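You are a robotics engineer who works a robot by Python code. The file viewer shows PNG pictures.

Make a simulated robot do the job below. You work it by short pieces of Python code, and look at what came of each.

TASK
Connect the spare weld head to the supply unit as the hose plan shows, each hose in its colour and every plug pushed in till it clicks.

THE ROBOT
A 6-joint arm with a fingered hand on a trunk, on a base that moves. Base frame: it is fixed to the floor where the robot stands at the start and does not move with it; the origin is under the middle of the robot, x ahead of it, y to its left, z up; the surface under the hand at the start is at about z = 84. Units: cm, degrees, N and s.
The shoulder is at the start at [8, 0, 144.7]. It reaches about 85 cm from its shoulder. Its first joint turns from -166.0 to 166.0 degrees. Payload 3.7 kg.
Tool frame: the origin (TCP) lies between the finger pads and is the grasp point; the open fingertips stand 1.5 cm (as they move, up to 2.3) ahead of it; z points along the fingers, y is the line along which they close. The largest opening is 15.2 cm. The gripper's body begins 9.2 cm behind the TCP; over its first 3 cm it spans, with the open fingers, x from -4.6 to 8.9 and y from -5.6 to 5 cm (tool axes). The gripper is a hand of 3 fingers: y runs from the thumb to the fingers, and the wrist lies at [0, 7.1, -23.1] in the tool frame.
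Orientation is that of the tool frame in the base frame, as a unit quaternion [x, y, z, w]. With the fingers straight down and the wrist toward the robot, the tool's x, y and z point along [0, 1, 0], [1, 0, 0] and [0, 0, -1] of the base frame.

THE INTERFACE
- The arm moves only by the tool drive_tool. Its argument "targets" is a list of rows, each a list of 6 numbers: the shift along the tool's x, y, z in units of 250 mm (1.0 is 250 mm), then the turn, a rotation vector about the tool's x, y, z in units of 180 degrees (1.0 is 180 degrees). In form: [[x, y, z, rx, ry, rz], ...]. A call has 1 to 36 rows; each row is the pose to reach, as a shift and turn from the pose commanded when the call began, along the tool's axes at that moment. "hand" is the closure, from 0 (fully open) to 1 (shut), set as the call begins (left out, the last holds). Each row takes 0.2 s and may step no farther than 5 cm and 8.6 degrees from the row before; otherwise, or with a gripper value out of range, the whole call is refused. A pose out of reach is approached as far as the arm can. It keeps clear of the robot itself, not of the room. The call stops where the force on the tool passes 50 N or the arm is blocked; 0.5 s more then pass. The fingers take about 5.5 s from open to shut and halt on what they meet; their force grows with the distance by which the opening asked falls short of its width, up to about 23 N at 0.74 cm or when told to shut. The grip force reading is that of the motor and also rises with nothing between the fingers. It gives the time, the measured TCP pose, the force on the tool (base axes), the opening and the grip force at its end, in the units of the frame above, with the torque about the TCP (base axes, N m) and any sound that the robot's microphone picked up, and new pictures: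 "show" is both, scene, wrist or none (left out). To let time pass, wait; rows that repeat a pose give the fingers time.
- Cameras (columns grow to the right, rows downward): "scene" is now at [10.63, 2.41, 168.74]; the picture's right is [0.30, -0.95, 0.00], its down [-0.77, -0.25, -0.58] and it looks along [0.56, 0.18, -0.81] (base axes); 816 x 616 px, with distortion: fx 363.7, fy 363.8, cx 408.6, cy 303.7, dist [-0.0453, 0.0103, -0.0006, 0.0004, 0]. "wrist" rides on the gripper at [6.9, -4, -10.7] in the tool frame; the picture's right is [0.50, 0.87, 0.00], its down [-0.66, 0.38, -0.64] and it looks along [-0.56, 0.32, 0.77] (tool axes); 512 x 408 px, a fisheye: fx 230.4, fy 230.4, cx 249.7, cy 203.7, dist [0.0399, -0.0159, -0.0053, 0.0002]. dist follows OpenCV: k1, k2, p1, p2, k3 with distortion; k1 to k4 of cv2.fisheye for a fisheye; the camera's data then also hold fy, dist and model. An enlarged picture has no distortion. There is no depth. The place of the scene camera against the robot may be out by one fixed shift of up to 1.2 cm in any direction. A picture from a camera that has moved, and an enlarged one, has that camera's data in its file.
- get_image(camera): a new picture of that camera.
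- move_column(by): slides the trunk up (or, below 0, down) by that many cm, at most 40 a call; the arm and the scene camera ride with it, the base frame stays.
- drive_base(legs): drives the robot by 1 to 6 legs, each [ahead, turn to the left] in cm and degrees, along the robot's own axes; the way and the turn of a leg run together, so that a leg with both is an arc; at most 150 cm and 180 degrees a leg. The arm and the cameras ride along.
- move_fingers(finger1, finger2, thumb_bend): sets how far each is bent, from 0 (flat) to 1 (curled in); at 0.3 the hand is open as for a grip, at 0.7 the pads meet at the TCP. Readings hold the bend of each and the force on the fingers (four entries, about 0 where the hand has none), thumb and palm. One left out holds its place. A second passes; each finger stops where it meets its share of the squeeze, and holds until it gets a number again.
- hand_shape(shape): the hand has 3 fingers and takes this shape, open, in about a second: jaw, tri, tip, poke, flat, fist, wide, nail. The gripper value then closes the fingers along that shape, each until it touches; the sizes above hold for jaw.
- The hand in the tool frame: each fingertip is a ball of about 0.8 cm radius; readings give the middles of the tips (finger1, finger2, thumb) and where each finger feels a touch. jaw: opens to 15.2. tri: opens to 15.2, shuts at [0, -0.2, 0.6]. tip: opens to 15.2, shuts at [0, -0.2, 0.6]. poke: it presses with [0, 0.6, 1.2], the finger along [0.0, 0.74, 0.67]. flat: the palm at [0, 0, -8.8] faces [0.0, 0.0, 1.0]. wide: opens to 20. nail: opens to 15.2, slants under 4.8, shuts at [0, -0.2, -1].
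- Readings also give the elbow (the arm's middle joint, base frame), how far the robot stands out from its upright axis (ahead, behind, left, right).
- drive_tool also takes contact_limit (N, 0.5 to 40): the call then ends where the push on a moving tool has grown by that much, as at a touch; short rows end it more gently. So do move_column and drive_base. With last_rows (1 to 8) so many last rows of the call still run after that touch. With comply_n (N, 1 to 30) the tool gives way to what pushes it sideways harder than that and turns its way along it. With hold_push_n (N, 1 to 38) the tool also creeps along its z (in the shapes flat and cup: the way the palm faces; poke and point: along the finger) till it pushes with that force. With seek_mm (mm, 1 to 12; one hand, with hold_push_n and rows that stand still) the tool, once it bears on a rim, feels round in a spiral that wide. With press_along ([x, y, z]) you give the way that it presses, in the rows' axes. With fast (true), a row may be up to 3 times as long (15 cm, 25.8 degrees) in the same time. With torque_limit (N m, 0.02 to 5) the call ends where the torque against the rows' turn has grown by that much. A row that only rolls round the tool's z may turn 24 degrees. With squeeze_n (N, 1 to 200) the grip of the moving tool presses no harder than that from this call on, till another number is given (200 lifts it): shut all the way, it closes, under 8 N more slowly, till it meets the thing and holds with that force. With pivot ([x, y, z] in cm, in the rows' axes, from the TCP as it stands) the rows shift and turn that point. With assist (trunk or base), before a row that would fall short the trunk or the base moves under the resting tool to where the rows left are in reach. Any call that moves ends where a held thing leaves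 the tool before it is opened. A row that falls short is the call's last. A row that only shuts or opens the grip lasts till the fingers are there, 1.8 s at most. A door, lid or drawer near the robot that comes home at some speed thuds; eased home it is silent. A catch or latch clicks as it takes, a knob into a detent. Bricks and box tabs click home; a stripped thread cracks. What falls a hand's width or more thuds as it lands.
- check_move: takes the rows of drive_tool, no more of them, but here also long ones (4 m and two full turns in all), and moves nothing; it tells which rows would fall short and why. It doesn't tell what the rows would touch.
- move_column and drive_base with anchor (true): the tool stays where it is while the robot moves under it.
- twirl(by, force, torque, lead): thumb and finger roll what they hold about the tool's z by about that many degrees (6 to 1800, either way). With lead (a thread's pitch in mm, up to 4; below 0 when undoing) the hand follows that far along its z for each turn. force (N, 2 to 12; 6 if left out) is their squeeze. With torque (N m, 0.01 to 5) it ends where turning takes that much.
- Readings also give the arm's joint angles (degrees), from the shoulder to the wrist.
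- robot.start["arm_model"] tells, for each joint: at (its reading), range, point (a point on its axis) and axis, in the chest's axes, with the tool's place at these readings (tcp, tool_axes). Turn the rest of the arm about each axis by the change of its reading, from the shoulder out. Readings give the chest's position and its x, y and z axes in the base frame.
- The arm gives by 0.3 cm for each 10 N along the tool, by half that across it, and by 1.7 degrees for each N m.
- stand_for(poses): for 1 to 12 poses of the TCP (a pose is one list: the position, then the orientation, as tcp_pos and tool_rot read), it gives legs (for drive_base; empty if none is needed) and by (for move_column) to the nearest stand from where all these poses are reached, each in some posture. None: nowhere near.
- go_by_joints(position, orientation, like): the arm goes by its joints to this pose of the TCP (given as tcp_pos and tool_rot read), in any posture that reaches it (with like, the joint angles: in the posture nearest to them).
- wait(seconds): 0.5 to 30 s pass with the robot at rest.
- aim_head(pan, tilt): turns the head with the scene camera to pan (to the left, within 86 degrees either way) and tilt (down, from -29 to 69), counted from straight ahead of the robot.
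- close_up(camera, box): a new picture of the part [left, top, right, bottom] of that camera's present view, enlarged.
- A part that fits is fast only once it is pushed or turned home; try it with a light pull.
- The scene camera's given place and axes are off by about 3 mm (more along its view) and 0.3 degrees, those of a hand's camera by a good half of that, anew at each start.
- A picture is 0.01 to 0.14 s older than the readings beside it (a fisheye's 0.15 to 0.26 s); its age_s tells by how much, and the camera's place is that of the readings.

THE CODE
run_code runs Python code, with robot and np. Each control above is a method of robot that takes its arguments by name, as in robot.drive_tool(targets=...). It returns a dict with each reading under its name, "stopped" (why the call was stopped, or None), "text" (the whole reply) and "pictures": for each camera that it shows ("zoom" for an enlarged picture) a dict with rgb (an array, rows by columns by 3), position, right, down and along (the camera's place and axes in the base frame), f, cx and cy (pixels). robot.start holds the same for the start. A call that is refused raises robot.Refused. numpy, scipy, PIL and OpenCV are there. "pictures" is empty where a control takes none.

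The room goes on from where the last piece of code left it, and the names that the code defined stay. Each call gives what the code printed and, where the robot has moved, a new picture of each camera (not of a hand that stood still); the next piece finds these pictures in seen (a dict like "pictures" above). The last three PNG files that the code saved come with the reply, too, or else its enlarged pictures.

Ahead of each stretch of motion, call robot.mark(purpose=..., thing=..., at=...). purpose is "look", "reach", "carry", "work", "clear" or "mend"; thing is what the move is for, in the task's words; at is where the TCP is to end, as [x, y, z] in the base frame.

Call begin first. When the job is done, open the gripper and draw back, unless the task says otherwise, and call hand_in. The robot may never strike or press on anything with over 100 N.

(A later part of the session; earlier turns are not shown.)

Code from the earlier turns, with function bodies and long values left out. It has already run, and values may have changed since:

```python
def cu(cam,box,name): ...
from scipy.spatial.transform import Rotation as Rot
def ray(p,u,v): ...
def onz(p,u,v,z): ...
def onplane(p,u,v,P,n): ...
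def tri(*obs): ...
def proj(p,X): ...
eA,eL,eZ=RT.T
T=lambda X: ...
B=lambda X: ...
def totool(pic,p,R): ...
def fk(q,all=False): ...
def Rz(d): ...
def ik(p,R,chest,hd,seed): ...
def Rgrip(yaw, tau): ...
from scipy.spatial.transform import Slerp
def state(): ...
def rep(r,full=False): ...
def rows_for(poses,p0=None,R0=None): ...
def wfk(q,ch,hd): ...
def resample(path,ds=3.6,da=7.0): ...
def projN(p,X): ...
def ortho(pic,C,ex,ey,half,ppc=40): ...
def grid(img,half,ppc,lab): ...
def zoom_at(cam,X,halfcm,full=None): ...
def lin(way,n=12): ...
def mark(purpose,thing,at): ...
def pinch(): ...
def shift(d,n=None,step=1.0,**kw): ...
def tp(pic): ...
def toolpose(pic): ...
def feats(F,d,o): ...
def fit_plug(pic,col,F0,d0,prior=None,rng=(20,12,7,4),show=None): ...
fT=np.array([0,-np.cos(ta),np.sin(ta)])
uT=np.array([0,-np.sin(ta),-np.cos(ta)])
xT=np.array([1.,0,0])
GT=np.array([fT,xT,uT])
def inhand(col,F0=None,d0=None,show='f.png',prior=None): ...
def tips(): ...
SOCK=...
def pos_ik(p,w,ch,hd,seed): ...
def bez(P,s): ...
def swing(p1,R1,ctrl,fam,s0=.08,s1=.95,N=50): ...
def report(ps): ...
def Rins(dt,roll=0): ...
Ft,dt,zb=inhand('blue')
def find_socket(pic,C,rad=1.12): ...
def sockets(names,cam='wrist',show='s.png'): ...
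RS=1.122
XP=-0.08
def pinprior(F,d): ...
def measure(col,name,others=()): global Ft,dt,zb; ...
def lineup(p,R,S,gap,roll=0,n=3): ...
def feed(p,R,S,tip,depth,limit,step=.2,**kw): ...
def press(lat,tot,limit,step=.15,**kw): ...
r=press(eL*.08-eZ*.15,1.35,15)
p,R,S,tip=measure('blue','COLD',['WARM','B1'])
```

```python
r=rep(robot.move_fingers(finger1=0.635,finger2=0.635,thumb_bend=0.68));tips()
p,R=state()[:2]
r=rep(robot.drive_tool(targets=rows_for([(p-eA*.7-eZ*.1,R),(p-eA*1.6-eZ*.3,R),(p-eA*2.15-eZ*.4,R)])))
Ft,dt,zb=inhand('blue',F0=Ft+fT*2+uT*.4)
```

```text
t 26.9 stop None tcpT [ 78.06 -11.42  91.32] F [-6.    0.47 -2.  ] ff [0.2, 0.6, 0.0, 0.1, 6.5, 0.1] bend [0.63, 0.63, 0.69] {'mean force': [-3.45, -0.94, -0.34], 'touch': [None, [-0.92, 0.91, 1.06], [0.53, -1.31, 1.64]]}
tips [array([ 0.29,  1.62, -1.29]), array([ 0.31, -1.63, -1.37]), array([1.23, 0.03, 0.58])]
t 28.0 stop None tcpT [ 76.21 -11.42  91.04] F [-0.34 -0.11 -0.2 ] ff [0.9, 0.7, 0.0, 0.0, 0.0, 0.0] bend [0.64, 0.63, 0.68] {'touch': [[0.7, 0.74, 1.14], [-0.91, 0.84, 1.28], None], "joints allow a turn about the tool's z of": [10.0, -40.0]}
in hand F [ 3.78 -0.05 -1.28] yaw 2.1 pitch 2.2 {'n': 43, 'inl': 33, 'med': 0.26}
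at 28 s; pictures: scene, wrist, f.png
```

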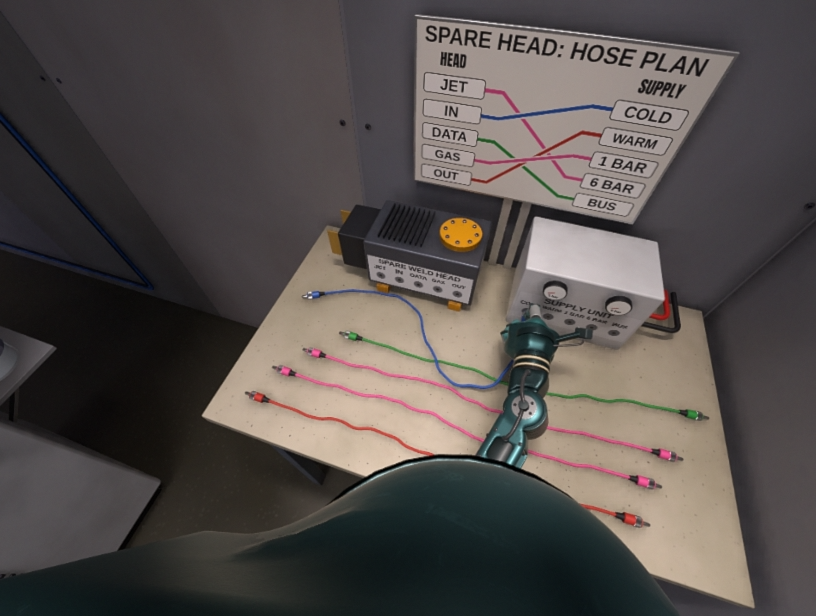

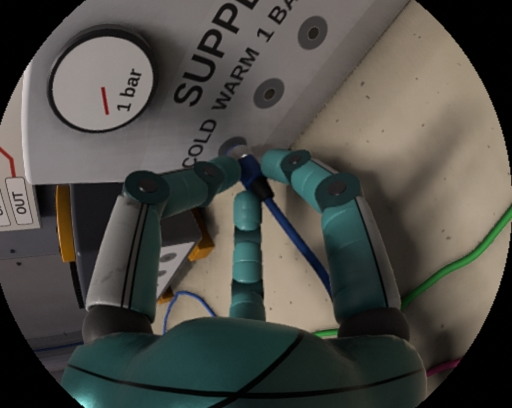

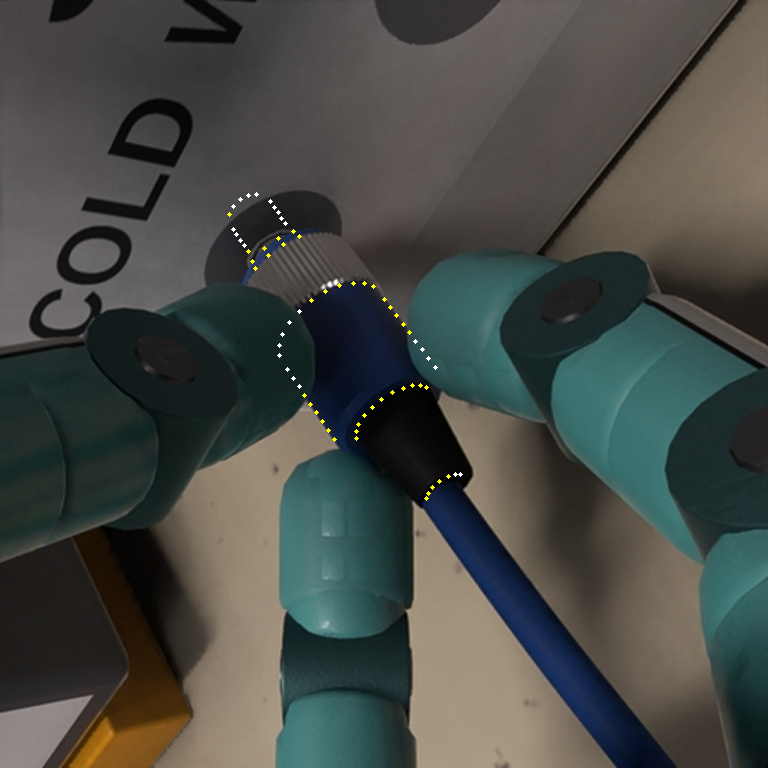

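```python
tips()
r=rep(shift(-eA*.55-eZ*.15,n=1));tips()
r=rep(robot.move_fingers(finger1=0.74,finger2=0.74,thumb_bend=0.69));tips()
Ft,dt,zb=inhand('blue',F0=Ft+fT*.5+uT*.15)
```

```text
tips [array([ 0.33,  1.34, -1.28]), array([ 0.34, -1.66, -1.4 ]), array([1.33, 0.04, 0.62])]
t 28.6 stop stopped in row 1: the held thing left the tool; the commanded pose is now the measured one tcpT [ 75.66 -11.51  90.97] F [-0.07 -0.6  -1.1 ] ff [0.0, 0.1, 0.1, 0.0, 0.0, 0.0] bend [0.63, 0.64, 0.68] {"joints allow a turn about the tool's z of": [10.0, -40.0], 'stopped in row 1': 'the held thing left the tool; the commanded pose is now the measured one'}
tips [array([ 0.29,  1.54, -1.36]), array([ 0.26, -1.49, -1.17]), array([1.33, 0.04, 0.62])]
t 29.7 stop None tcpT [ 75.7  -11.49  90.97] F [0.62 0.34 0.6 ] ff [7.5, 7.8, 0.0, 0.0, 4.3, 0.0] bend [0.68, 0.68, 0.69] {'mean force': [-0.02, 0.29, -0.15], 'touch': [[0.5, 0.64, 0.8], [-0.5, 0.66, 0.84], [0.01, -0.46, 1.02]]}
tips [array([ 0.21,  1.1 , -0.92]), array([ 0.16, -1.1 , -0.86]), array([ 0.99, -0.01,  0.56])]
in hand F [ 4.22 -0.02 -0.94] yaw -0.7 pitch -1.8 {'n': 41, 'inl': 34, 'med': 0.28}
at 30 s; pictures: scene, wrist, f.png
```

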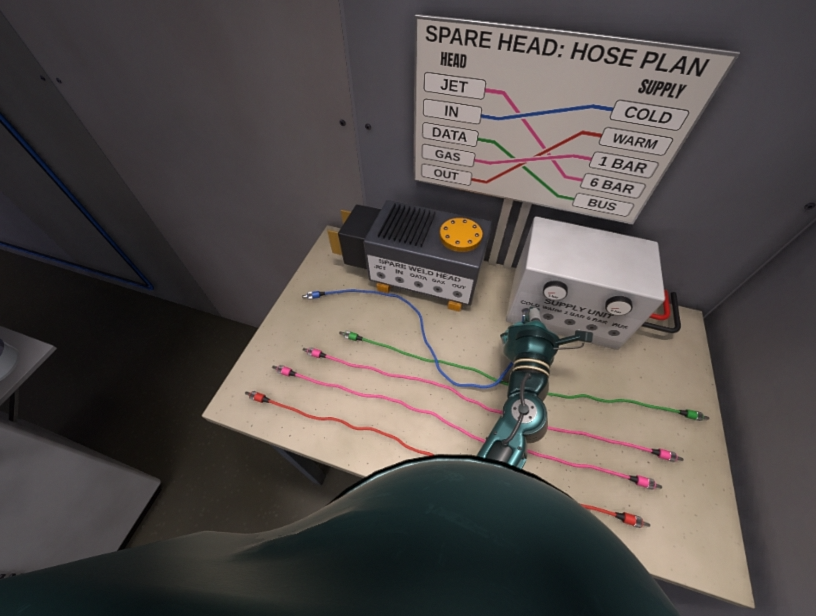

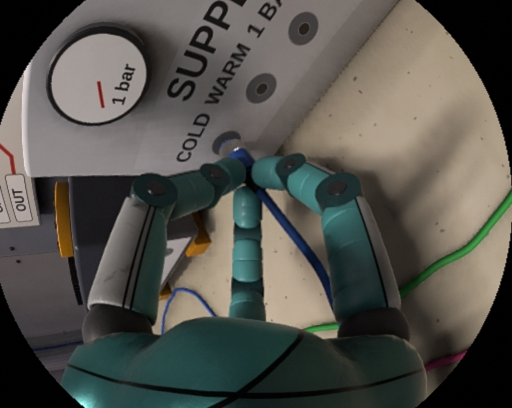

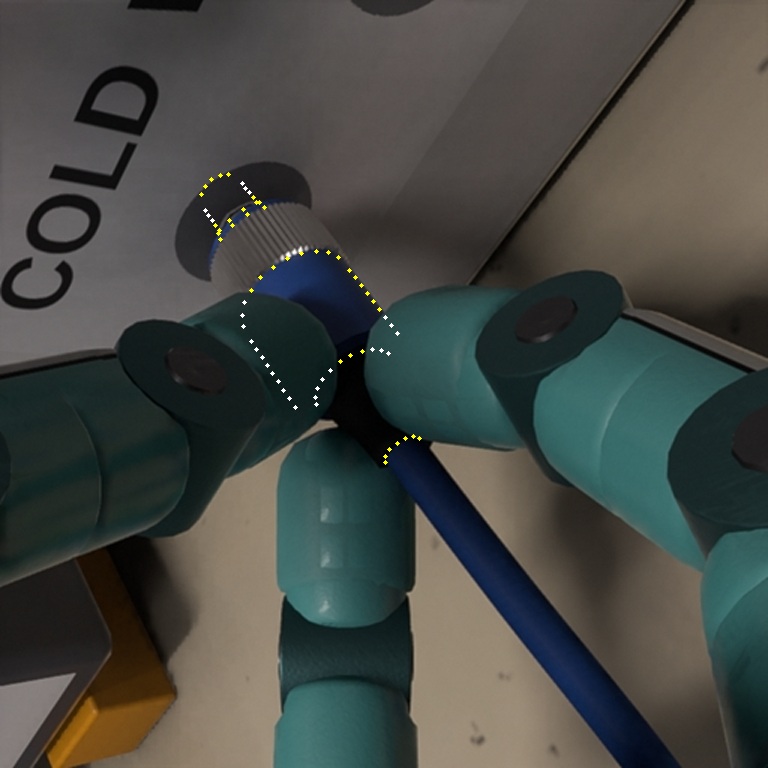

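```python
r=press(np.zeros(3),1.3,22);tips()
p,R,S,tip=measure('blue','COLD',['WARM','B1'])
```

```text
t 32.0 stop None tcpT [ 76.32 -11.38  90.99] F [-14.05   0.7    1.4 ] ff [11.3, 12.5, 0.0, 0.0, 0.1, 0.0] bend [0.68, 0.68, 0.68] {'touch': [[0.58, 0.64, 1.22], [-0.56, 0.69, 1.13], None], "joints allow a turn about the tool's z of": [10.0, -40.0], 'heard': 'snap'}
tips [array([ 0.2 ,  0.98, -0.85]), array([ 0.16, -1.1 , -0.86]), array([ 1.27, -0.02,  0.51])]
in hand F [ 4.12 -0.09 -0.98] yaw -0.2 pitch 2.9 {'n': 33, 'inl': 30, 'med': 0.48}
wrist COLD [ 80.25 -11.32  90.04] r 1.128 q 0.66
wrist WARM [ 80.25 -15.94  90.02] r 1.123 q 1.00
wrist B1 [ 80.25 -20.59  89.99] r 1.130 q 1.00
socket [ 80.21 -11.35  90.08] tip [ 81.66 -11.21  89.97] to go [-1.45 -0.14  0.11] dir [57.21  1.87  2.6 ]
at 32 s; pictures: scene, wrist, f.png, s.png
```

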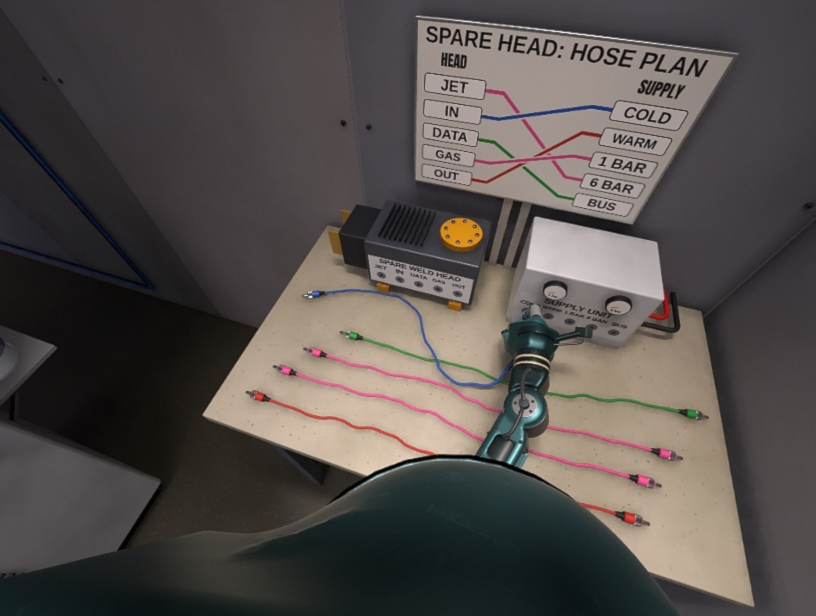

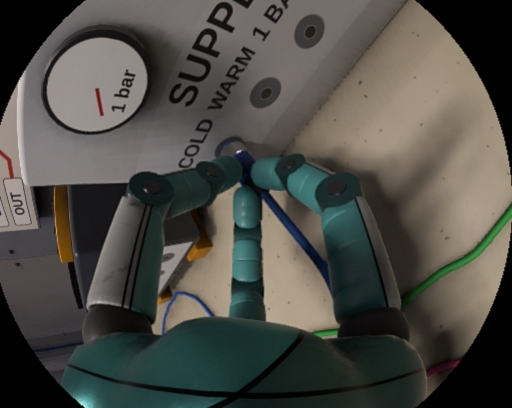

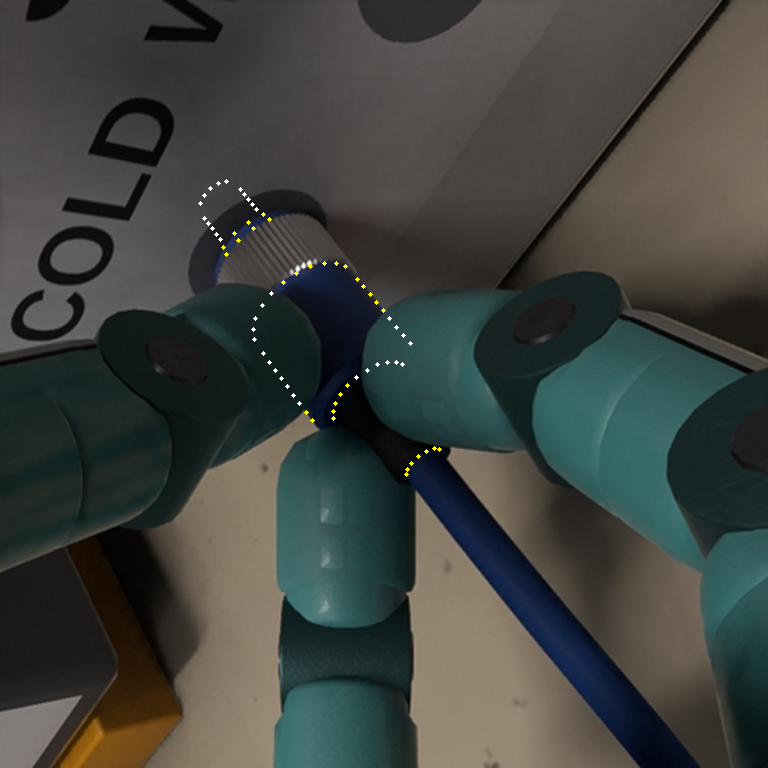

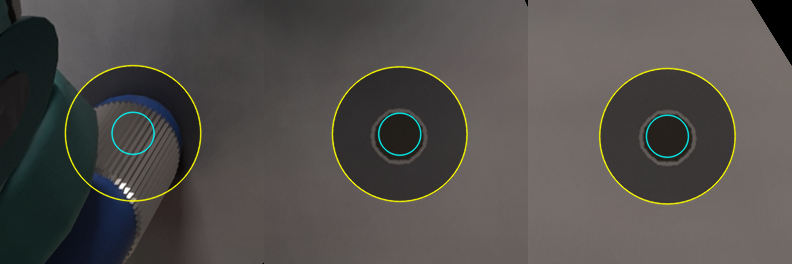

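```python
p,R=state()[:2]
r=rep(robot.drive_tool(targets=rows_for([(p-eA*x,R) for x in(.35,.65,.8,.8,.8)])));tips()
p,R,S,tip=measure('blue','COLD',['WARM','B1'])
```

```text
t 33.2 stop None tcpT [ 76.22 -11.6   91.01] F [1.09 1.98 1.4 ] ff [7.7, 9.7, 0.0, 0.0, 0.1, 0.0] bend [0.68, 0.68, 0.68] {'mean force': [0.22, 2.18, 0.07], 'touch': [[0.44, 0.66, 0.82], [-0.53, 0.68, 0.78], None], "joints allow a turn about the tool's z of": [10.0, -40.0]}
tips [array([ 0.2 ,  0.98, -0.85]), array([ 0.16, -1.1 , -0.86]), array([ 1.12, -0.01,  0.54])]
in hand F [ 4.17 -0.11 -1.02] yaw -0.5 pitch 1.2 {'n': 34, 'inl': 27, 'med': 0.42}
wrist COLD [ 80.25 -11.2   90.14] r 1.123 q 0.67
wrist WARM [ 80.25 -15.83  90.09] r 1.127 q 1.00
wrist B1 [ 80.25 -20.48  90.05] r 1.133 q 1.00
socket [ 80.2  -11.24  90.19] tip [ 81.62 -11.13  90.11] to go [-1.42 -0.11  0.07] dir [57.25  2.17  1.14]
at 33 s; pictures: scene, wrist, f.png, s.png
```

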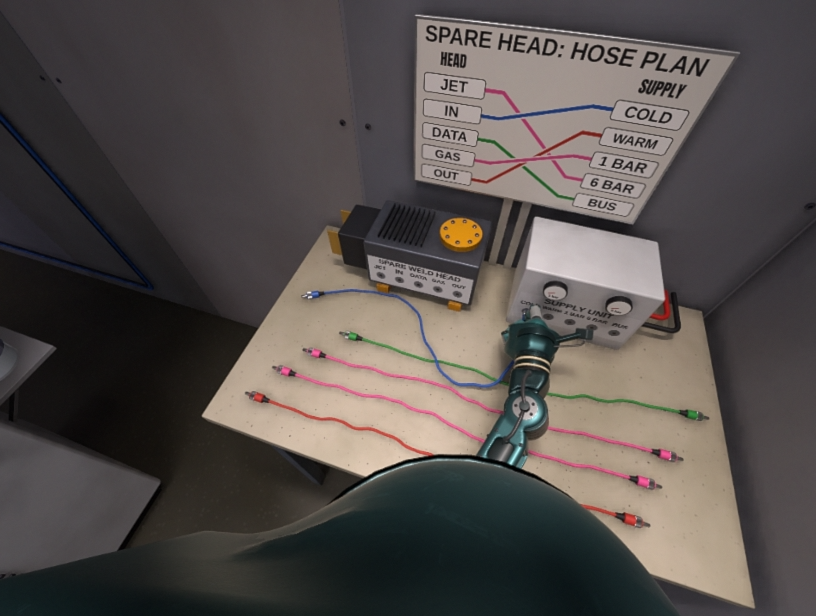

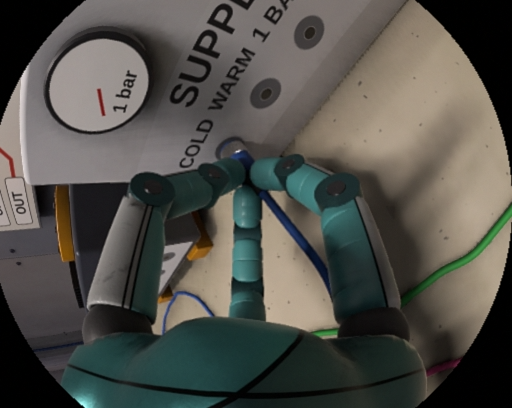

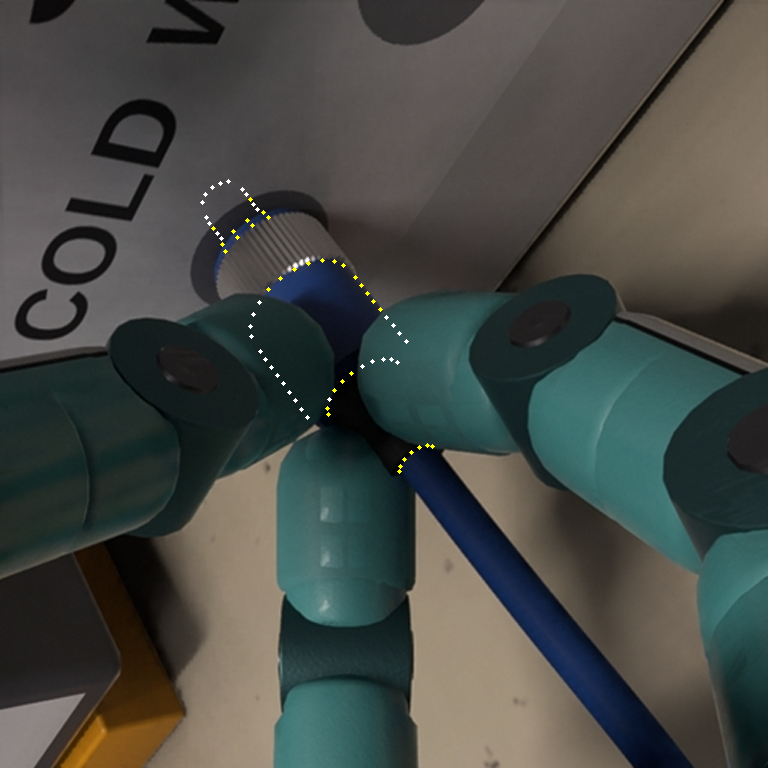

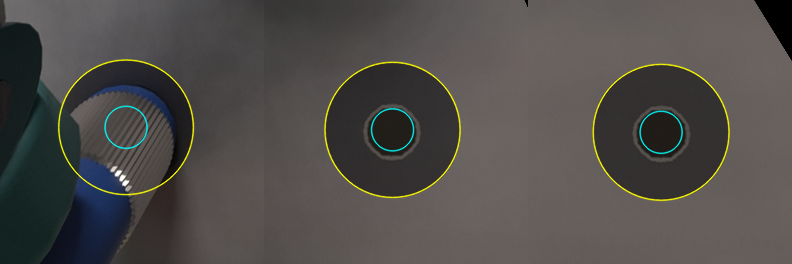

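```python
p,R=state()[:2]
r=rep(robot.drive_tool(targets=rows_for([(p-eA*.2+eL*.05,R)]*3)));mf=T(r['mean force']);print('pull',mf)
p,R,S,tip=measure('blue','COLD',['WARM','B1'])
TAU=50;ta=np.radians(TAU);fT=np.array([0,-np.cos(ta),np.sin(ta)]);uT=np.array([0,-np.sin(ta),-np.cos(ta)]);GT=np.array([fT,xT,uT])
FG=4.15*fT-0.95*uT;ZP=84.8
def dirof(yaw): return B([np.cos(np.radians(yaw)),np.sin(np.radians(yaw)),0])
def yawof(d): t=T(d);return np.degrees(np.arctan2(t[1],t[0]))
def lying(cam,col,F0,yaw,show='g.png',half=6,w=8):
    d0=dirof(yaw);z=zoom_at(cam,F0-1.5*d0,half)
    F,d,i=fit_plug(z,col,F0,d0,prior=lambda F,d:np.array([(F[2]-ZP)*w,d[2]*20]),rng=(40,25,14,7,4),show=show)
    print(cam,col,'F',T(F),'yaw %.1f pitch %.1f'%(yawof(d),np.degrees(d[2])),i);return F,d,z
Fg,dg,_=lying('scene','green',B([68.55,-49.1,ZP]),-87)
Rg=Rgrip(yawof(dg),TAU);pg=np.r_[Fg[:2],ZP]-Rg@FG
p,R=state()[:2];ph=pg+eZ*2.6
path=swing(ph,Rg,[p-eA*2+eZ*9,ph+eZ*9+eL*6],-1,s0=.12,s1=.9);ps=resample(path);report(ps)
```

```text
t 33.9 stop None tcpT [ 76.16 -11.52  90.95] F [4.25 0.66 0.5 ] ff [7.9, 8.4, 0.1, 0.0, 0.1, 0.0] bend [0.68, 0.68, 0.68] {'mean force': [3.86, 1.9, 0.02], 'touch': [[0.55, 0.67, 0.83], [-0.46, 0.71, 0.77], None], "joints allow a turn about the tool's z of": [10.0, -40.0]}
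pull [4.23 0.76 0.02]
in hand F [ 4.24 -0.09 -1.04] yaw -0.1 pitch 1.0 {'n': 32, 'inl': 27, 'med': 0.33}
wrist COLD [ 80.25 -11.29  90.08] r 1.121 q 0.66
wrist WARM [ 80.25 -15.92  90.05] r 1.130 q 1.00
wrist B1 [ 80.25 -20.59  90.02] r 1.135 q 1.00
socket [ 80.19 -11.33  90.14] tip [ 81.59 -11.24  90.07] to go [-1.41 -0.09  0.07] dir [57.26  1.78  1.  ]
scene green F [ 68.57 -49.    84.79] yaw -87.1 pitch -0.4 {'n': 68, 'inl': 44, 'med': 0.76}
q [  22.   -3.    0.  110. -116.   26.  -60.] 0.0 -> [ 23.  26.   0.  68. -88. -64. -95.] 0.0 min elbow z 96.7
[ 75.65 -11.95  92.75] wrist [ 52.69 -12.52 100.25] cam [ 69.39 -19.   102.16] yaw 1 pitch 5 roll 0
[ 74.77 -13.88  94.71] wrist [ 51.5  -12.97 101.17] cam [ 67.65 -20.49 103.84] yaw -2 pitch 7 roll 0
[ 74.06 -16.01  95.64] wrist [ 50.69 -12.65 100.82] cam [ 65.79 -21.83 104.32] yaw -8 pitch 11 roll -0
[ 73.4  -18.25  96.18] wrist [ 50.34 -12.36 100.37] cam [ 64.17 -23.17 104.44] yaw -15 pitch 13 roll -1
[ 72.79 -20.56  96.46] wrist [ 50.41 -12.12  99.92] cam [ 62.77 -24.46 104.33] yaw -22 pitch 15 roll -2
[ 72.21 -22.9   96.54] wrist [ 50.87 -11.97  99.54] cam [ 61.6  -25.71 104.09] yaw -29 pitch 16 roll -4
[ 71.66 -25.25  96.45] wrist [ 51.68 -11.95  99.27] cam [ 60.66 -26.91 103.78] yaw -36 pitch 16 roll -5
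[ 71.15 -27.57  96.23] wrist [ 52.83 -12.07  99.11] cam [ 59.94 -28.06 103.41] yaw -43 pitch 16 roll -6
[ 70.67 -29.85  95.87] wrist [ 54.27 -12.39  99.09] cam [ 59.45 -29.19 103.03] yaw -50 pitch 15 roll -7
[ 70.22 -32.08  95.4 ] wrist [ 55.97 -12.93  99.19] cam [ 59.17 -30.32 102.64] yaw -57 pitch 14 roll -8
[ 69.8  -34.24  94.82] wrist [ 57.88 -13.73  99.39] cam [ 59.11 -31.47 102.27] yaw -63 pitch 12 roll -8
[ 69.43 -36.34  94.12] wrist [ 59.97 -14.8   99.67] cam [ 59.27 -32.67 101.92] yaw -70 pitch 9 roll -8
[ 69.09 -38.36  93.28] wrist [ 62.19 -16.18  99.96] cam [ 59.65 -33.94 101.58] yaw -76 pitch 7 roll -7
[ 68.8  -40.28  92.3 ] wrist [ 64.5  -17.84 100.2 ] cam [ 60.25 -35.32 101.24] yaw -81 pitch 4 roll -5
[ 68.57 -42.04  91.17] wrist [ 66.8  -19.72 100.28] cam [ 61.09 -36.8  100.87] yaw -86 pitch 1 roll -1
[ 68.39 -43.98  89.45] wrist [ 67.25 -21.75  98.86] cam [ 61.21 -38.72  99.37] yaw -87 pitch 0 roll 0
[ 68.36 -44.86  88.35] wrist [ 67.22 -22.62  97.76] cam [ 61.18 -39.59  98.26] yaw -87 pitch 0 roll 0
at 34 s; pictures: scene, wrist, f.png, s.png, g.png
```

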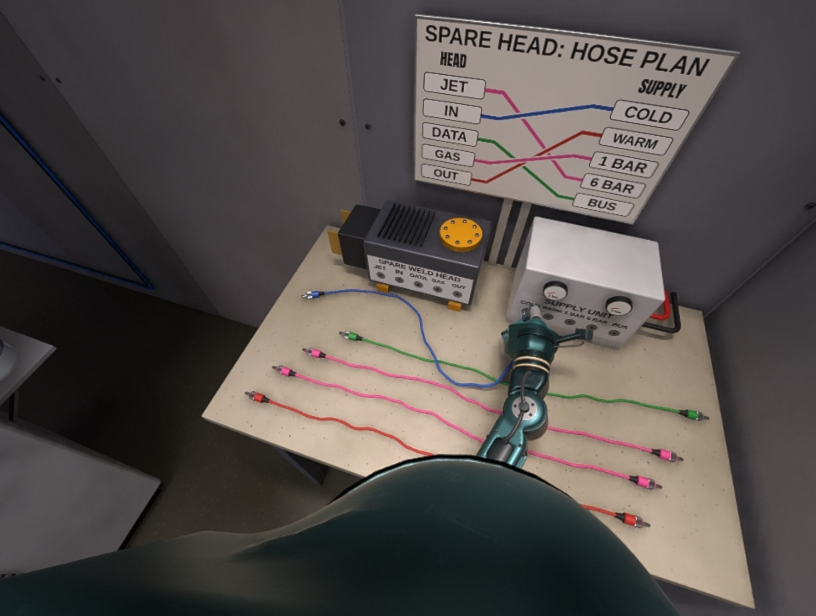

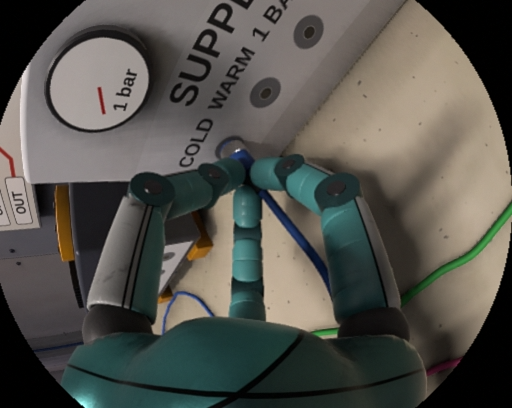

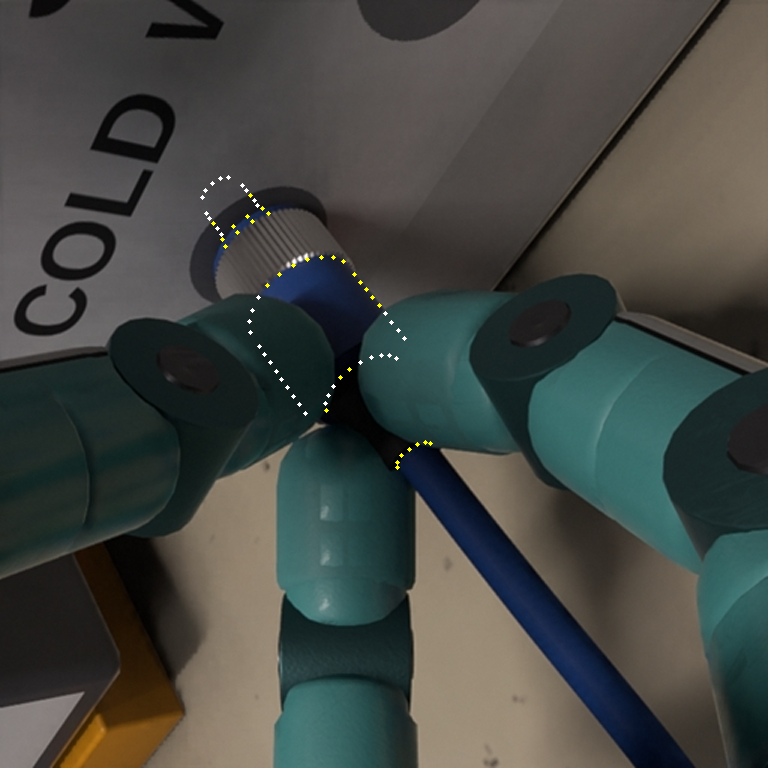

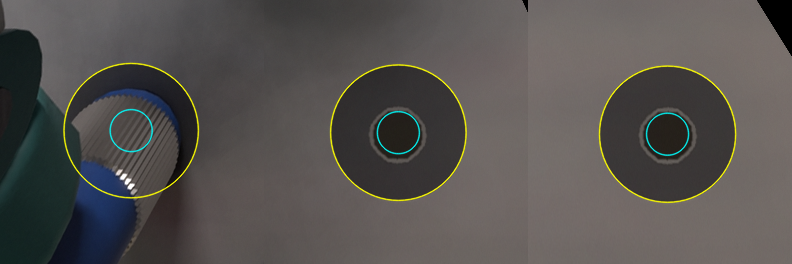

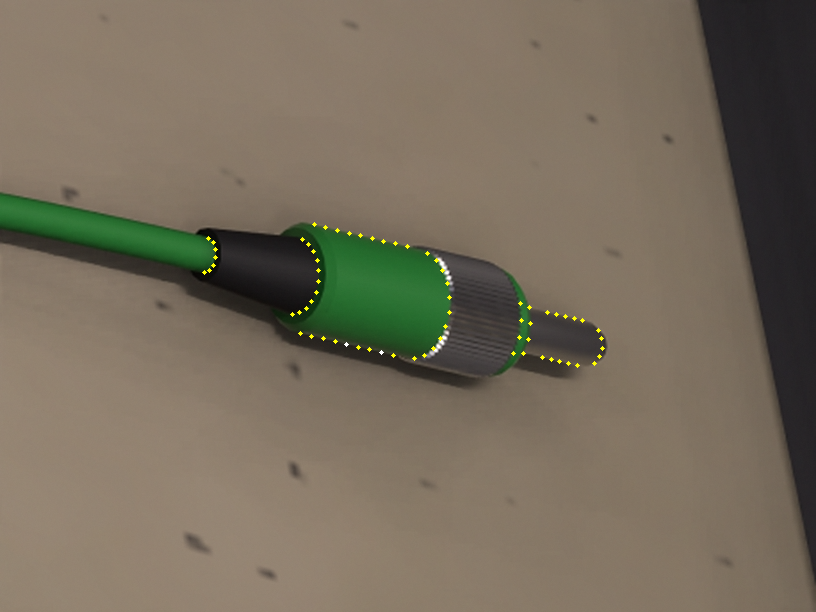

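```python
OPEN=0.85
def release(thing):
    p,R=state()[:2];pe=p-eA*.7+eZ*2.8;mark('clear',thing,pe)
    return rep(robot.drive_tool(targets=rows_for([(p+eA*.05,R),(p+eZ*.05,R),(p-eA*.05+eZ*.2,R),(p-eA*.25+eZ*1.2,R),(pe,R)]),hand=OPEN))
def reach(thing,Fg,dg,fam,h1=6,h2=9,go=True):
    global Rg,pg
    Rg=Rgrip(yawof(dg),TAU);pg=np.r_[Fg[:2],ZP]-Rg@FG;p,R=state()[:2];ph=pg+eZ*2.4
    ps=resample(swing(ph,Rg,[p-eA*2+eZ*h1,ph+eZ*h2-dg*5],fam,s0=.04,s1=.9))
    c=robot.check_move(targets=rows_for(ps))['text'];print(c.split('\n')[0])
    if not go or not c.startswith('every'): report(ps);print(c);return None
    mark('reach',thing,pg);r=rep(robot.drive_tool(targets=rows_for(ps),hand=OPEN));print(r['joint angles']);return r
release('blue hose plug in COLD');tips()
reach('green hose, right plug',Fg,dg,-1)
Fw,dw,zw=lying('wrist','green',Fg,yawof(dg),half=5,w=3)
p,R=toolpose(zw);print(T(p),GT@R.T@(Fw-p),GT@R.T@dw)
```

```text
t 35.9 stop None tcpT [ 75.22 -11.62  93.78] F [ 0.91 -0.47  0.  ] ff [0.1, 0.1, 0.0, 0.0, 0.1, 0.1] bend [0.64, 0.64, 0.64] {"joints allow a turn about the tool's z of": [0.0, -30.0]}
tips [array([-0.14,  1.77, -1.2 ]), array([-0.19, -1.77, -1.15]), array([1.75, 0.02, 1.22])]
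q [  21.   -3.    0.  113. -120.   26.  -55.] 0.0 -> [ 24.  26.   0.  67. -88. -63. -94.] 0.0 min elbow z 96.7
every row is in reach
t 39.9 stop None tcpT [ 68.36 -44.72  88.11] F [ 0.4  0.3 -0.2] ff [0.1, 0.0, 0.0, 0.0, 0.0, 0.0] bend [0.64, 0.64, 0.64] {"joints allow a turn about the tool's z of": [290.0, -50.0]}
[26.0, 28.7, 0.0, 57.4, -92.0, -61.1, -85.5]
wrist green F [ 68.85 -49.25  84.57] yaw -87.9 pitch 0.8 {'n': 55, 'inl': 49, 'med': 0.52}
[ 68.54 -44.9   88.02] [ 4.37 -0.08 -3.44] [1.   0.01 0.02]
at 40 s; pictures: scene, wrist, g.png
```

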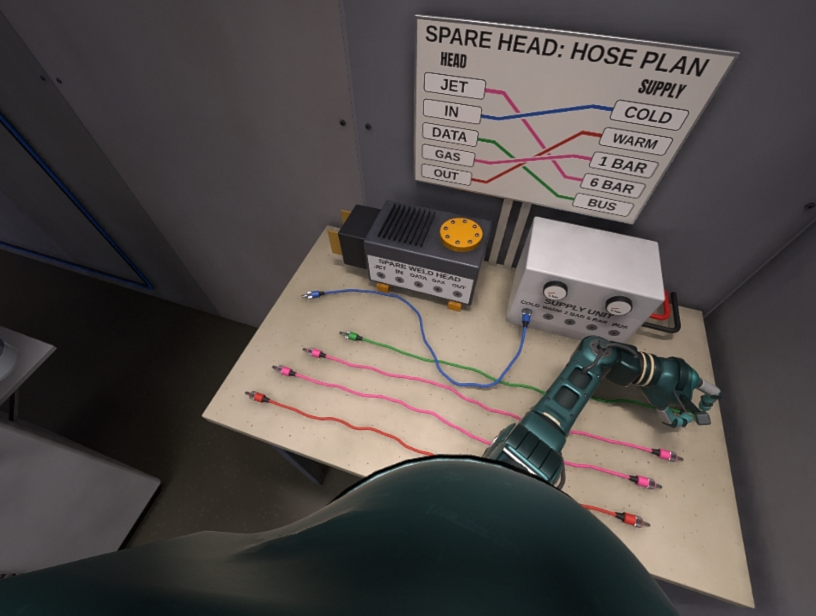

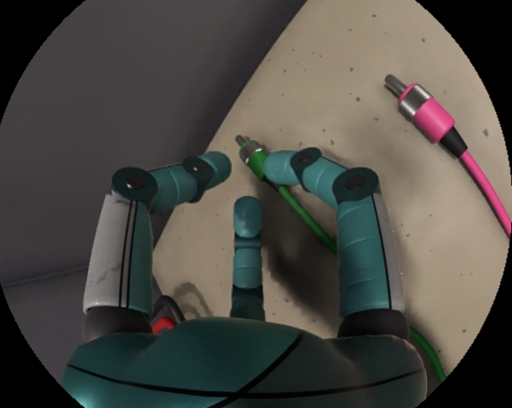

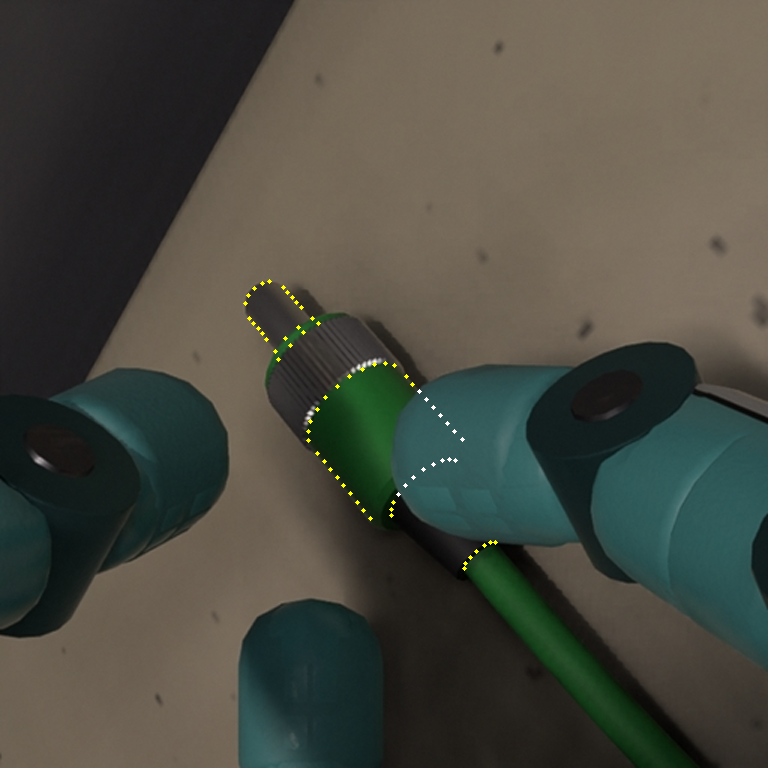

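```python
FG=4.1*fT-0.06*xT-1.05*uT
def descend(Fw,dw,zw,limit=6):
    p,R=toolpose(zw);Rg=Rgrip(yawof(dw),TAU);pg=Fw-Rg@FG;d=pg-p;dh=d*[1,1,0];sl=Slerp([0,1],Rot.from_matrix([R,Rg]))
    ps=[(p+dh*min(1,s*2)+eZ*d[2]*s,sl(min(1,s*2)).as_matrix()) for s in(.2,.4,.6,.76,.87,.95,1)]
    return rep(robot.drive_tool(targets=rows_for(ps,p,R),contact_limit=limit))
r=descend(Fw,dw,zw);tips()
Ft,dt,zb=inhand('green',FG,fT)
```

```text
t 42.1 stop stopped in row 7: the force on the tool changed by as much as was asked; the commanded pose now lies on the row's line, as far along as the tool got tcpT [ 68.57 -44.84  86.12] F [-0.06 -0.19  2.2 ] ff [0.9, 1.0, 0.1, 0.0, 0.0, 0.0] bend [0.64, 0.64, 0.64] {'touch': [[1.86, 1.73, 1.23], [-2.0, 1.71, 1.15], None], "joints allow a turn about the tool's z of": [30.0, -50.0], 'stopped in row 7': "the force on the tool changed by as much as was asked; the commanded pose now lies on the row's line, as far along as the tool got"}
tips [array([-0.08,  1.56, -1.04]), array([-0.14, -1.69, -1.18]), array([1.75, 0.02, 1.22])]
in hand F [ 4.42 -0.19 -1.56] yaw 1.1 pitch 2.4 {'n': 66, 'inl': 50, 'med': 0.49}
at 42 s; pictures: scene, wrist, f.png
```

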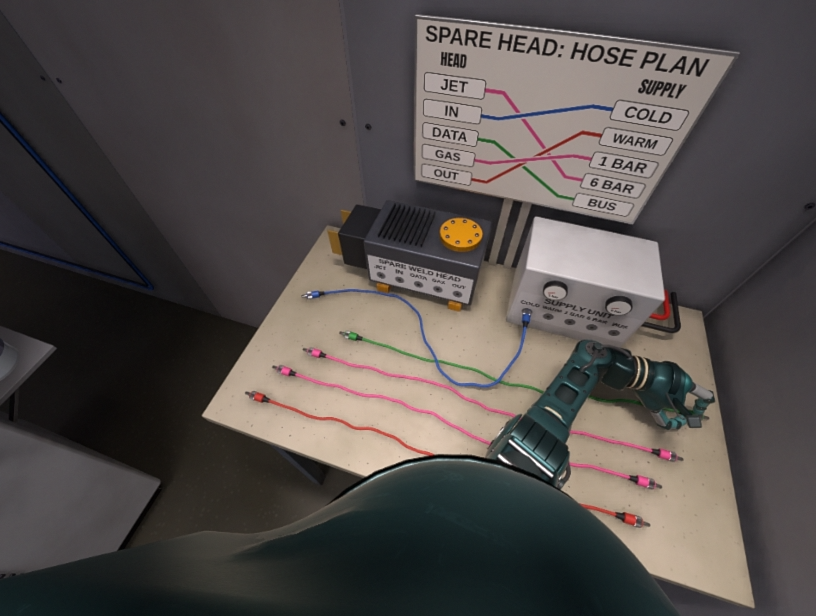

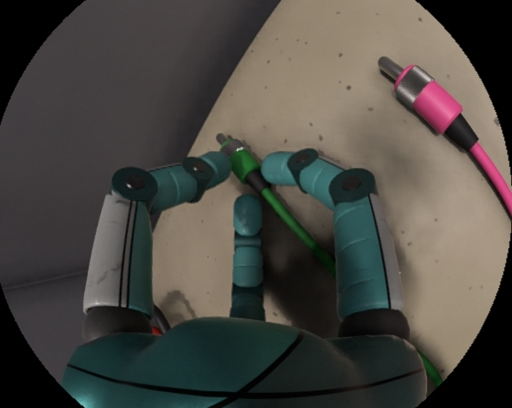

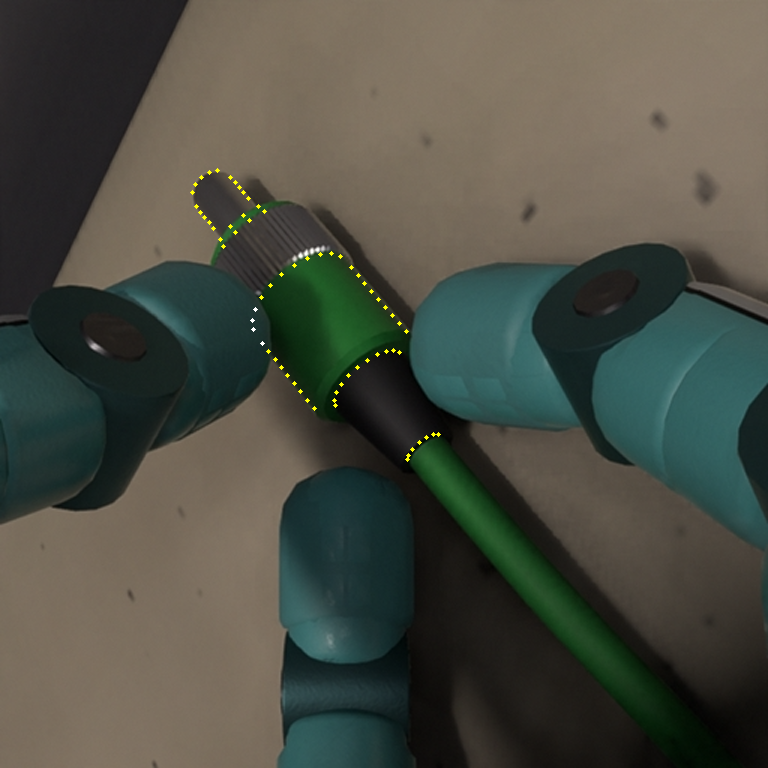

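```python
r=rep(shift(-eZ*0.22,n=2,hand=0.90));tips()
r=rep(robot.move_fingers(finger1=0.76,finger2=0.76,thumb_bend=0.685));tips()
XP=-0.02
Ft,dt,zb=inhand('green',FG,fT,prior=pinprior)
```

```text
t 43.1 stop None tcpT [ 68.5  -44.91  85.68] F [-0.05  0.54  0.6 ] ff [3.7, 3.9, 0.0, 0.0, 0.7, 0.1] bend [0.69, 0.69, 0.66] {'touch': [[0.6, 0.69, 0.53], [-0.5, 0.71, 0.52], [-0.01, -0.64, 0.75]], "joints allow a turn about the tool's z of": [30.0, -50.0]}
tips [array([-0.14,  1.04, -0.65]), array([-0.05, -1.  , -0.7 ]), array([0.74, 0.07, 0.54])]
t 44.1 stop None tcpT [ 68.61 -44.77  85.99] F [-0.1   0.03  2.2 ] ff [4.9, 4.9, 0.1, 0.0, 6.0, 0.0] bend [0.69, 0.69, 0.7] {'mean force': [-0.31, 0.71, 1.59], 'touch': [[0.4, 0.76, 0.68], [-0.46, 0.68, 0.57], [0.02, -0.65, 1.26]]}
tips [array([ 0.03,  0.97, -0.83]), array([-0.05, -1.  , -0.7 ]), array([ 1.43, -0.06,  0.41])]
in hand F [ 4.15  0.02 -0.96] yaw 0.6 pitch -3.3 {'n': 43, 'inl': 32, 'med': 0.44}
at 44 s; pictures: scene, wrist, f.png
```

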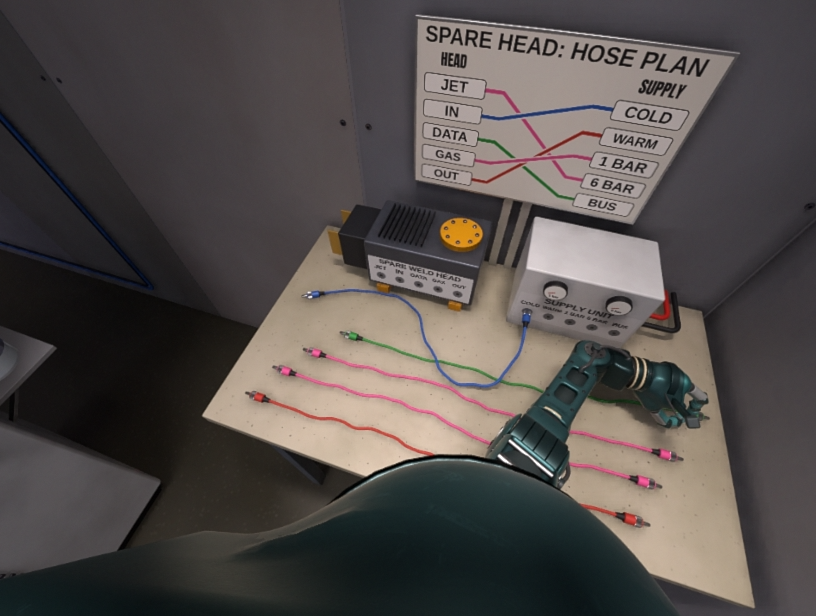

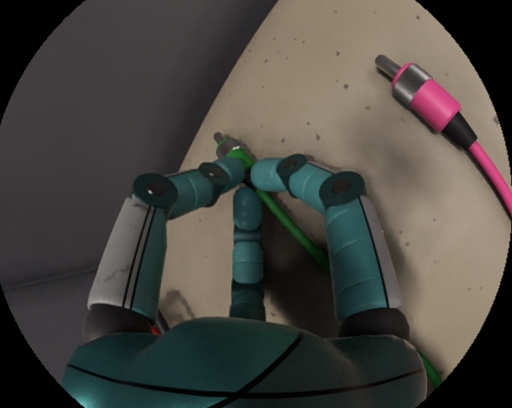

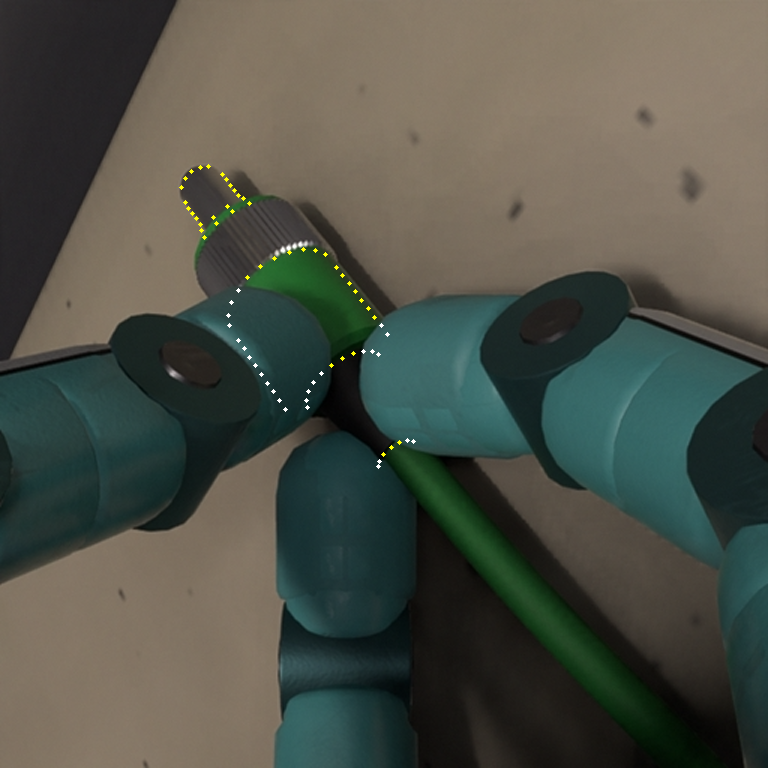

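```python
r=rep(robot.move_fingers(thumb_bend=0.672));tips()
Ft,dt,zb=inhand('green',prior=pinprior)
```

```text
t 45.1 stop None tcpT [ 68.39 -44.79  85.82] F [0.55 1.92 0.9 ] ff [7.4, 7.1, 0.0, 0.0, 0.0, 0.0] bend [0.69, 0.7, 0.67] {'mean force': [-0.17, 0.93, 1.82], 'touch': [[0.51, 0.71, 0.65], [-0.39, 0.72, 0.61], None]}
tips [array([ 0.03,  0.97, -0.83]), array([-0.05, -1.  , -0.7 ]), array([1.75, 0.02, 0.8 ])]
in hand F [ 4.28 -0.07 -0.97] yaw -0.6 pitch 0.3 {'n': 54, 'inl': 32, 'med': 0.73}
at 45 s; pictures: scene, wrist, f.png
```

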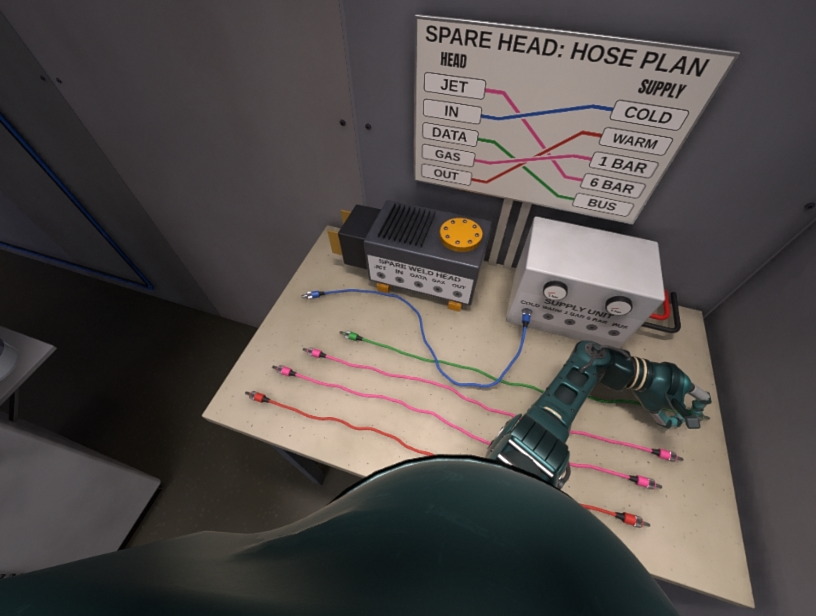

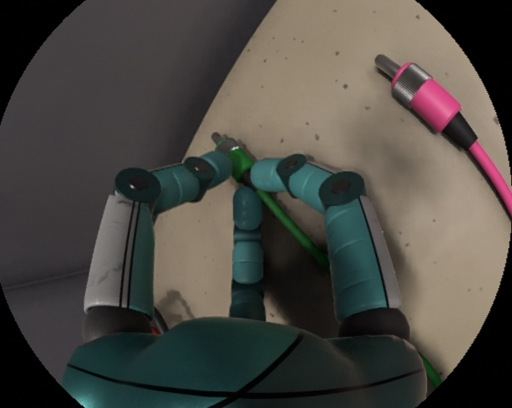

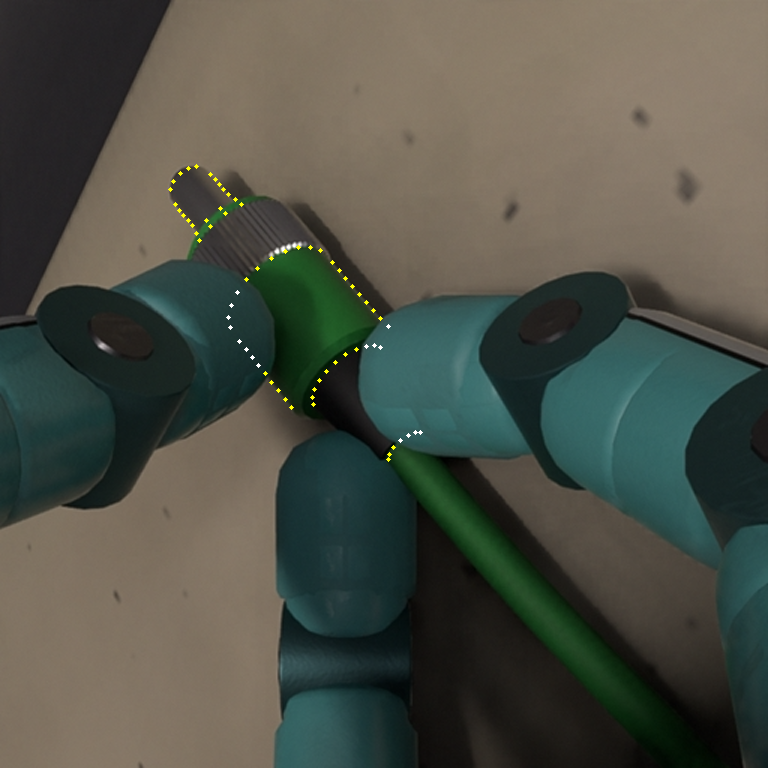

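```python
def carry(col,name,label,fam,gap=1.6,ctrl=None,go=True,s0=.06,s1=.92):
    R1=Rins(dt);p1=B(SOCK[name])-eA*gap-R1@(Ft+1.3*dt);p=state()[0]
    ctrl=ctrl(p,p1) if ctrl else [p+eZ*8,p1-eA*7+eZ*3+eL*np.clip((p-p1)@eL*.15,-4,4)]
    ps=resample(swing(p1,R1,ctrl,fam,s0=s0,s1=s1),ds=2.4,da=5.5)
    c=robot.check_move(targets=rows_for(ps))['text'];print(c.split('\n')[0])
    if not go or not c.startswith('every'): report(ps);print(c);return None
    mark('carry',f'{col} hose plug to {label}',p1);r=rep(robot.drive_tool(targets=rows_for(ps)));print(r['joint angles']);return r
for i,n in enumerate(['COLD','WARM','B1','B6','BUS']): SOCK[n]=np.array([80.25,-11.32-4.62*i,90.1-.03*i])
r=carry('green','BUS','BUS',-1);tips()
p,R,S,tip=measure('green','BUS')
```

```text
q [ 26.  30.   0.  53. -94. -63. -82.] 0.0 -> [  50.   10.    0.   94. -102.   51.  -71.] 0.0 min elbow z 96.9
every row is in reach
t 49.5 stop None tcpT [ 73.06 -29.77  90.82] F [-0.2  1.1  0.3] ff [6.8, 6.8, 0.0, 0.1, 0.1, 0.0] bend [0.69, 0.7, 0.67] {'touch': [[0.48, 0.7, 0.67], [-0.39, 0.73, 0.63], None], "joints allow a turn about the tool's z of": [40.0, 0.0]}
[47.8, 11.3, 0.0, 91.0, -101.4, 48.8, -73.5]
tips [array([ 0.03,  0.97, -0.83]), array([-0.09, -0.89, -0.65]), array([1.74, 0.04, 0.85])]
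in hand F [ 4.28 -0.08 -1.05] yaw -0.9 pitch -0.4 {'n': 48, 'inl': 39, 'med': 0.45}
wrist BUS [ 80.25 -29.73  90.06] r 1.096 q 1.00
socket [ 80.56 -29.56  89.8 ] tip [ 78.76 -29.84  89.7 ] to go [1.8  0.28 0.1 ] dir [57.29  0.53 -0.75]
at 50 s; pictures: scene, wrist, f.png, s.png
```

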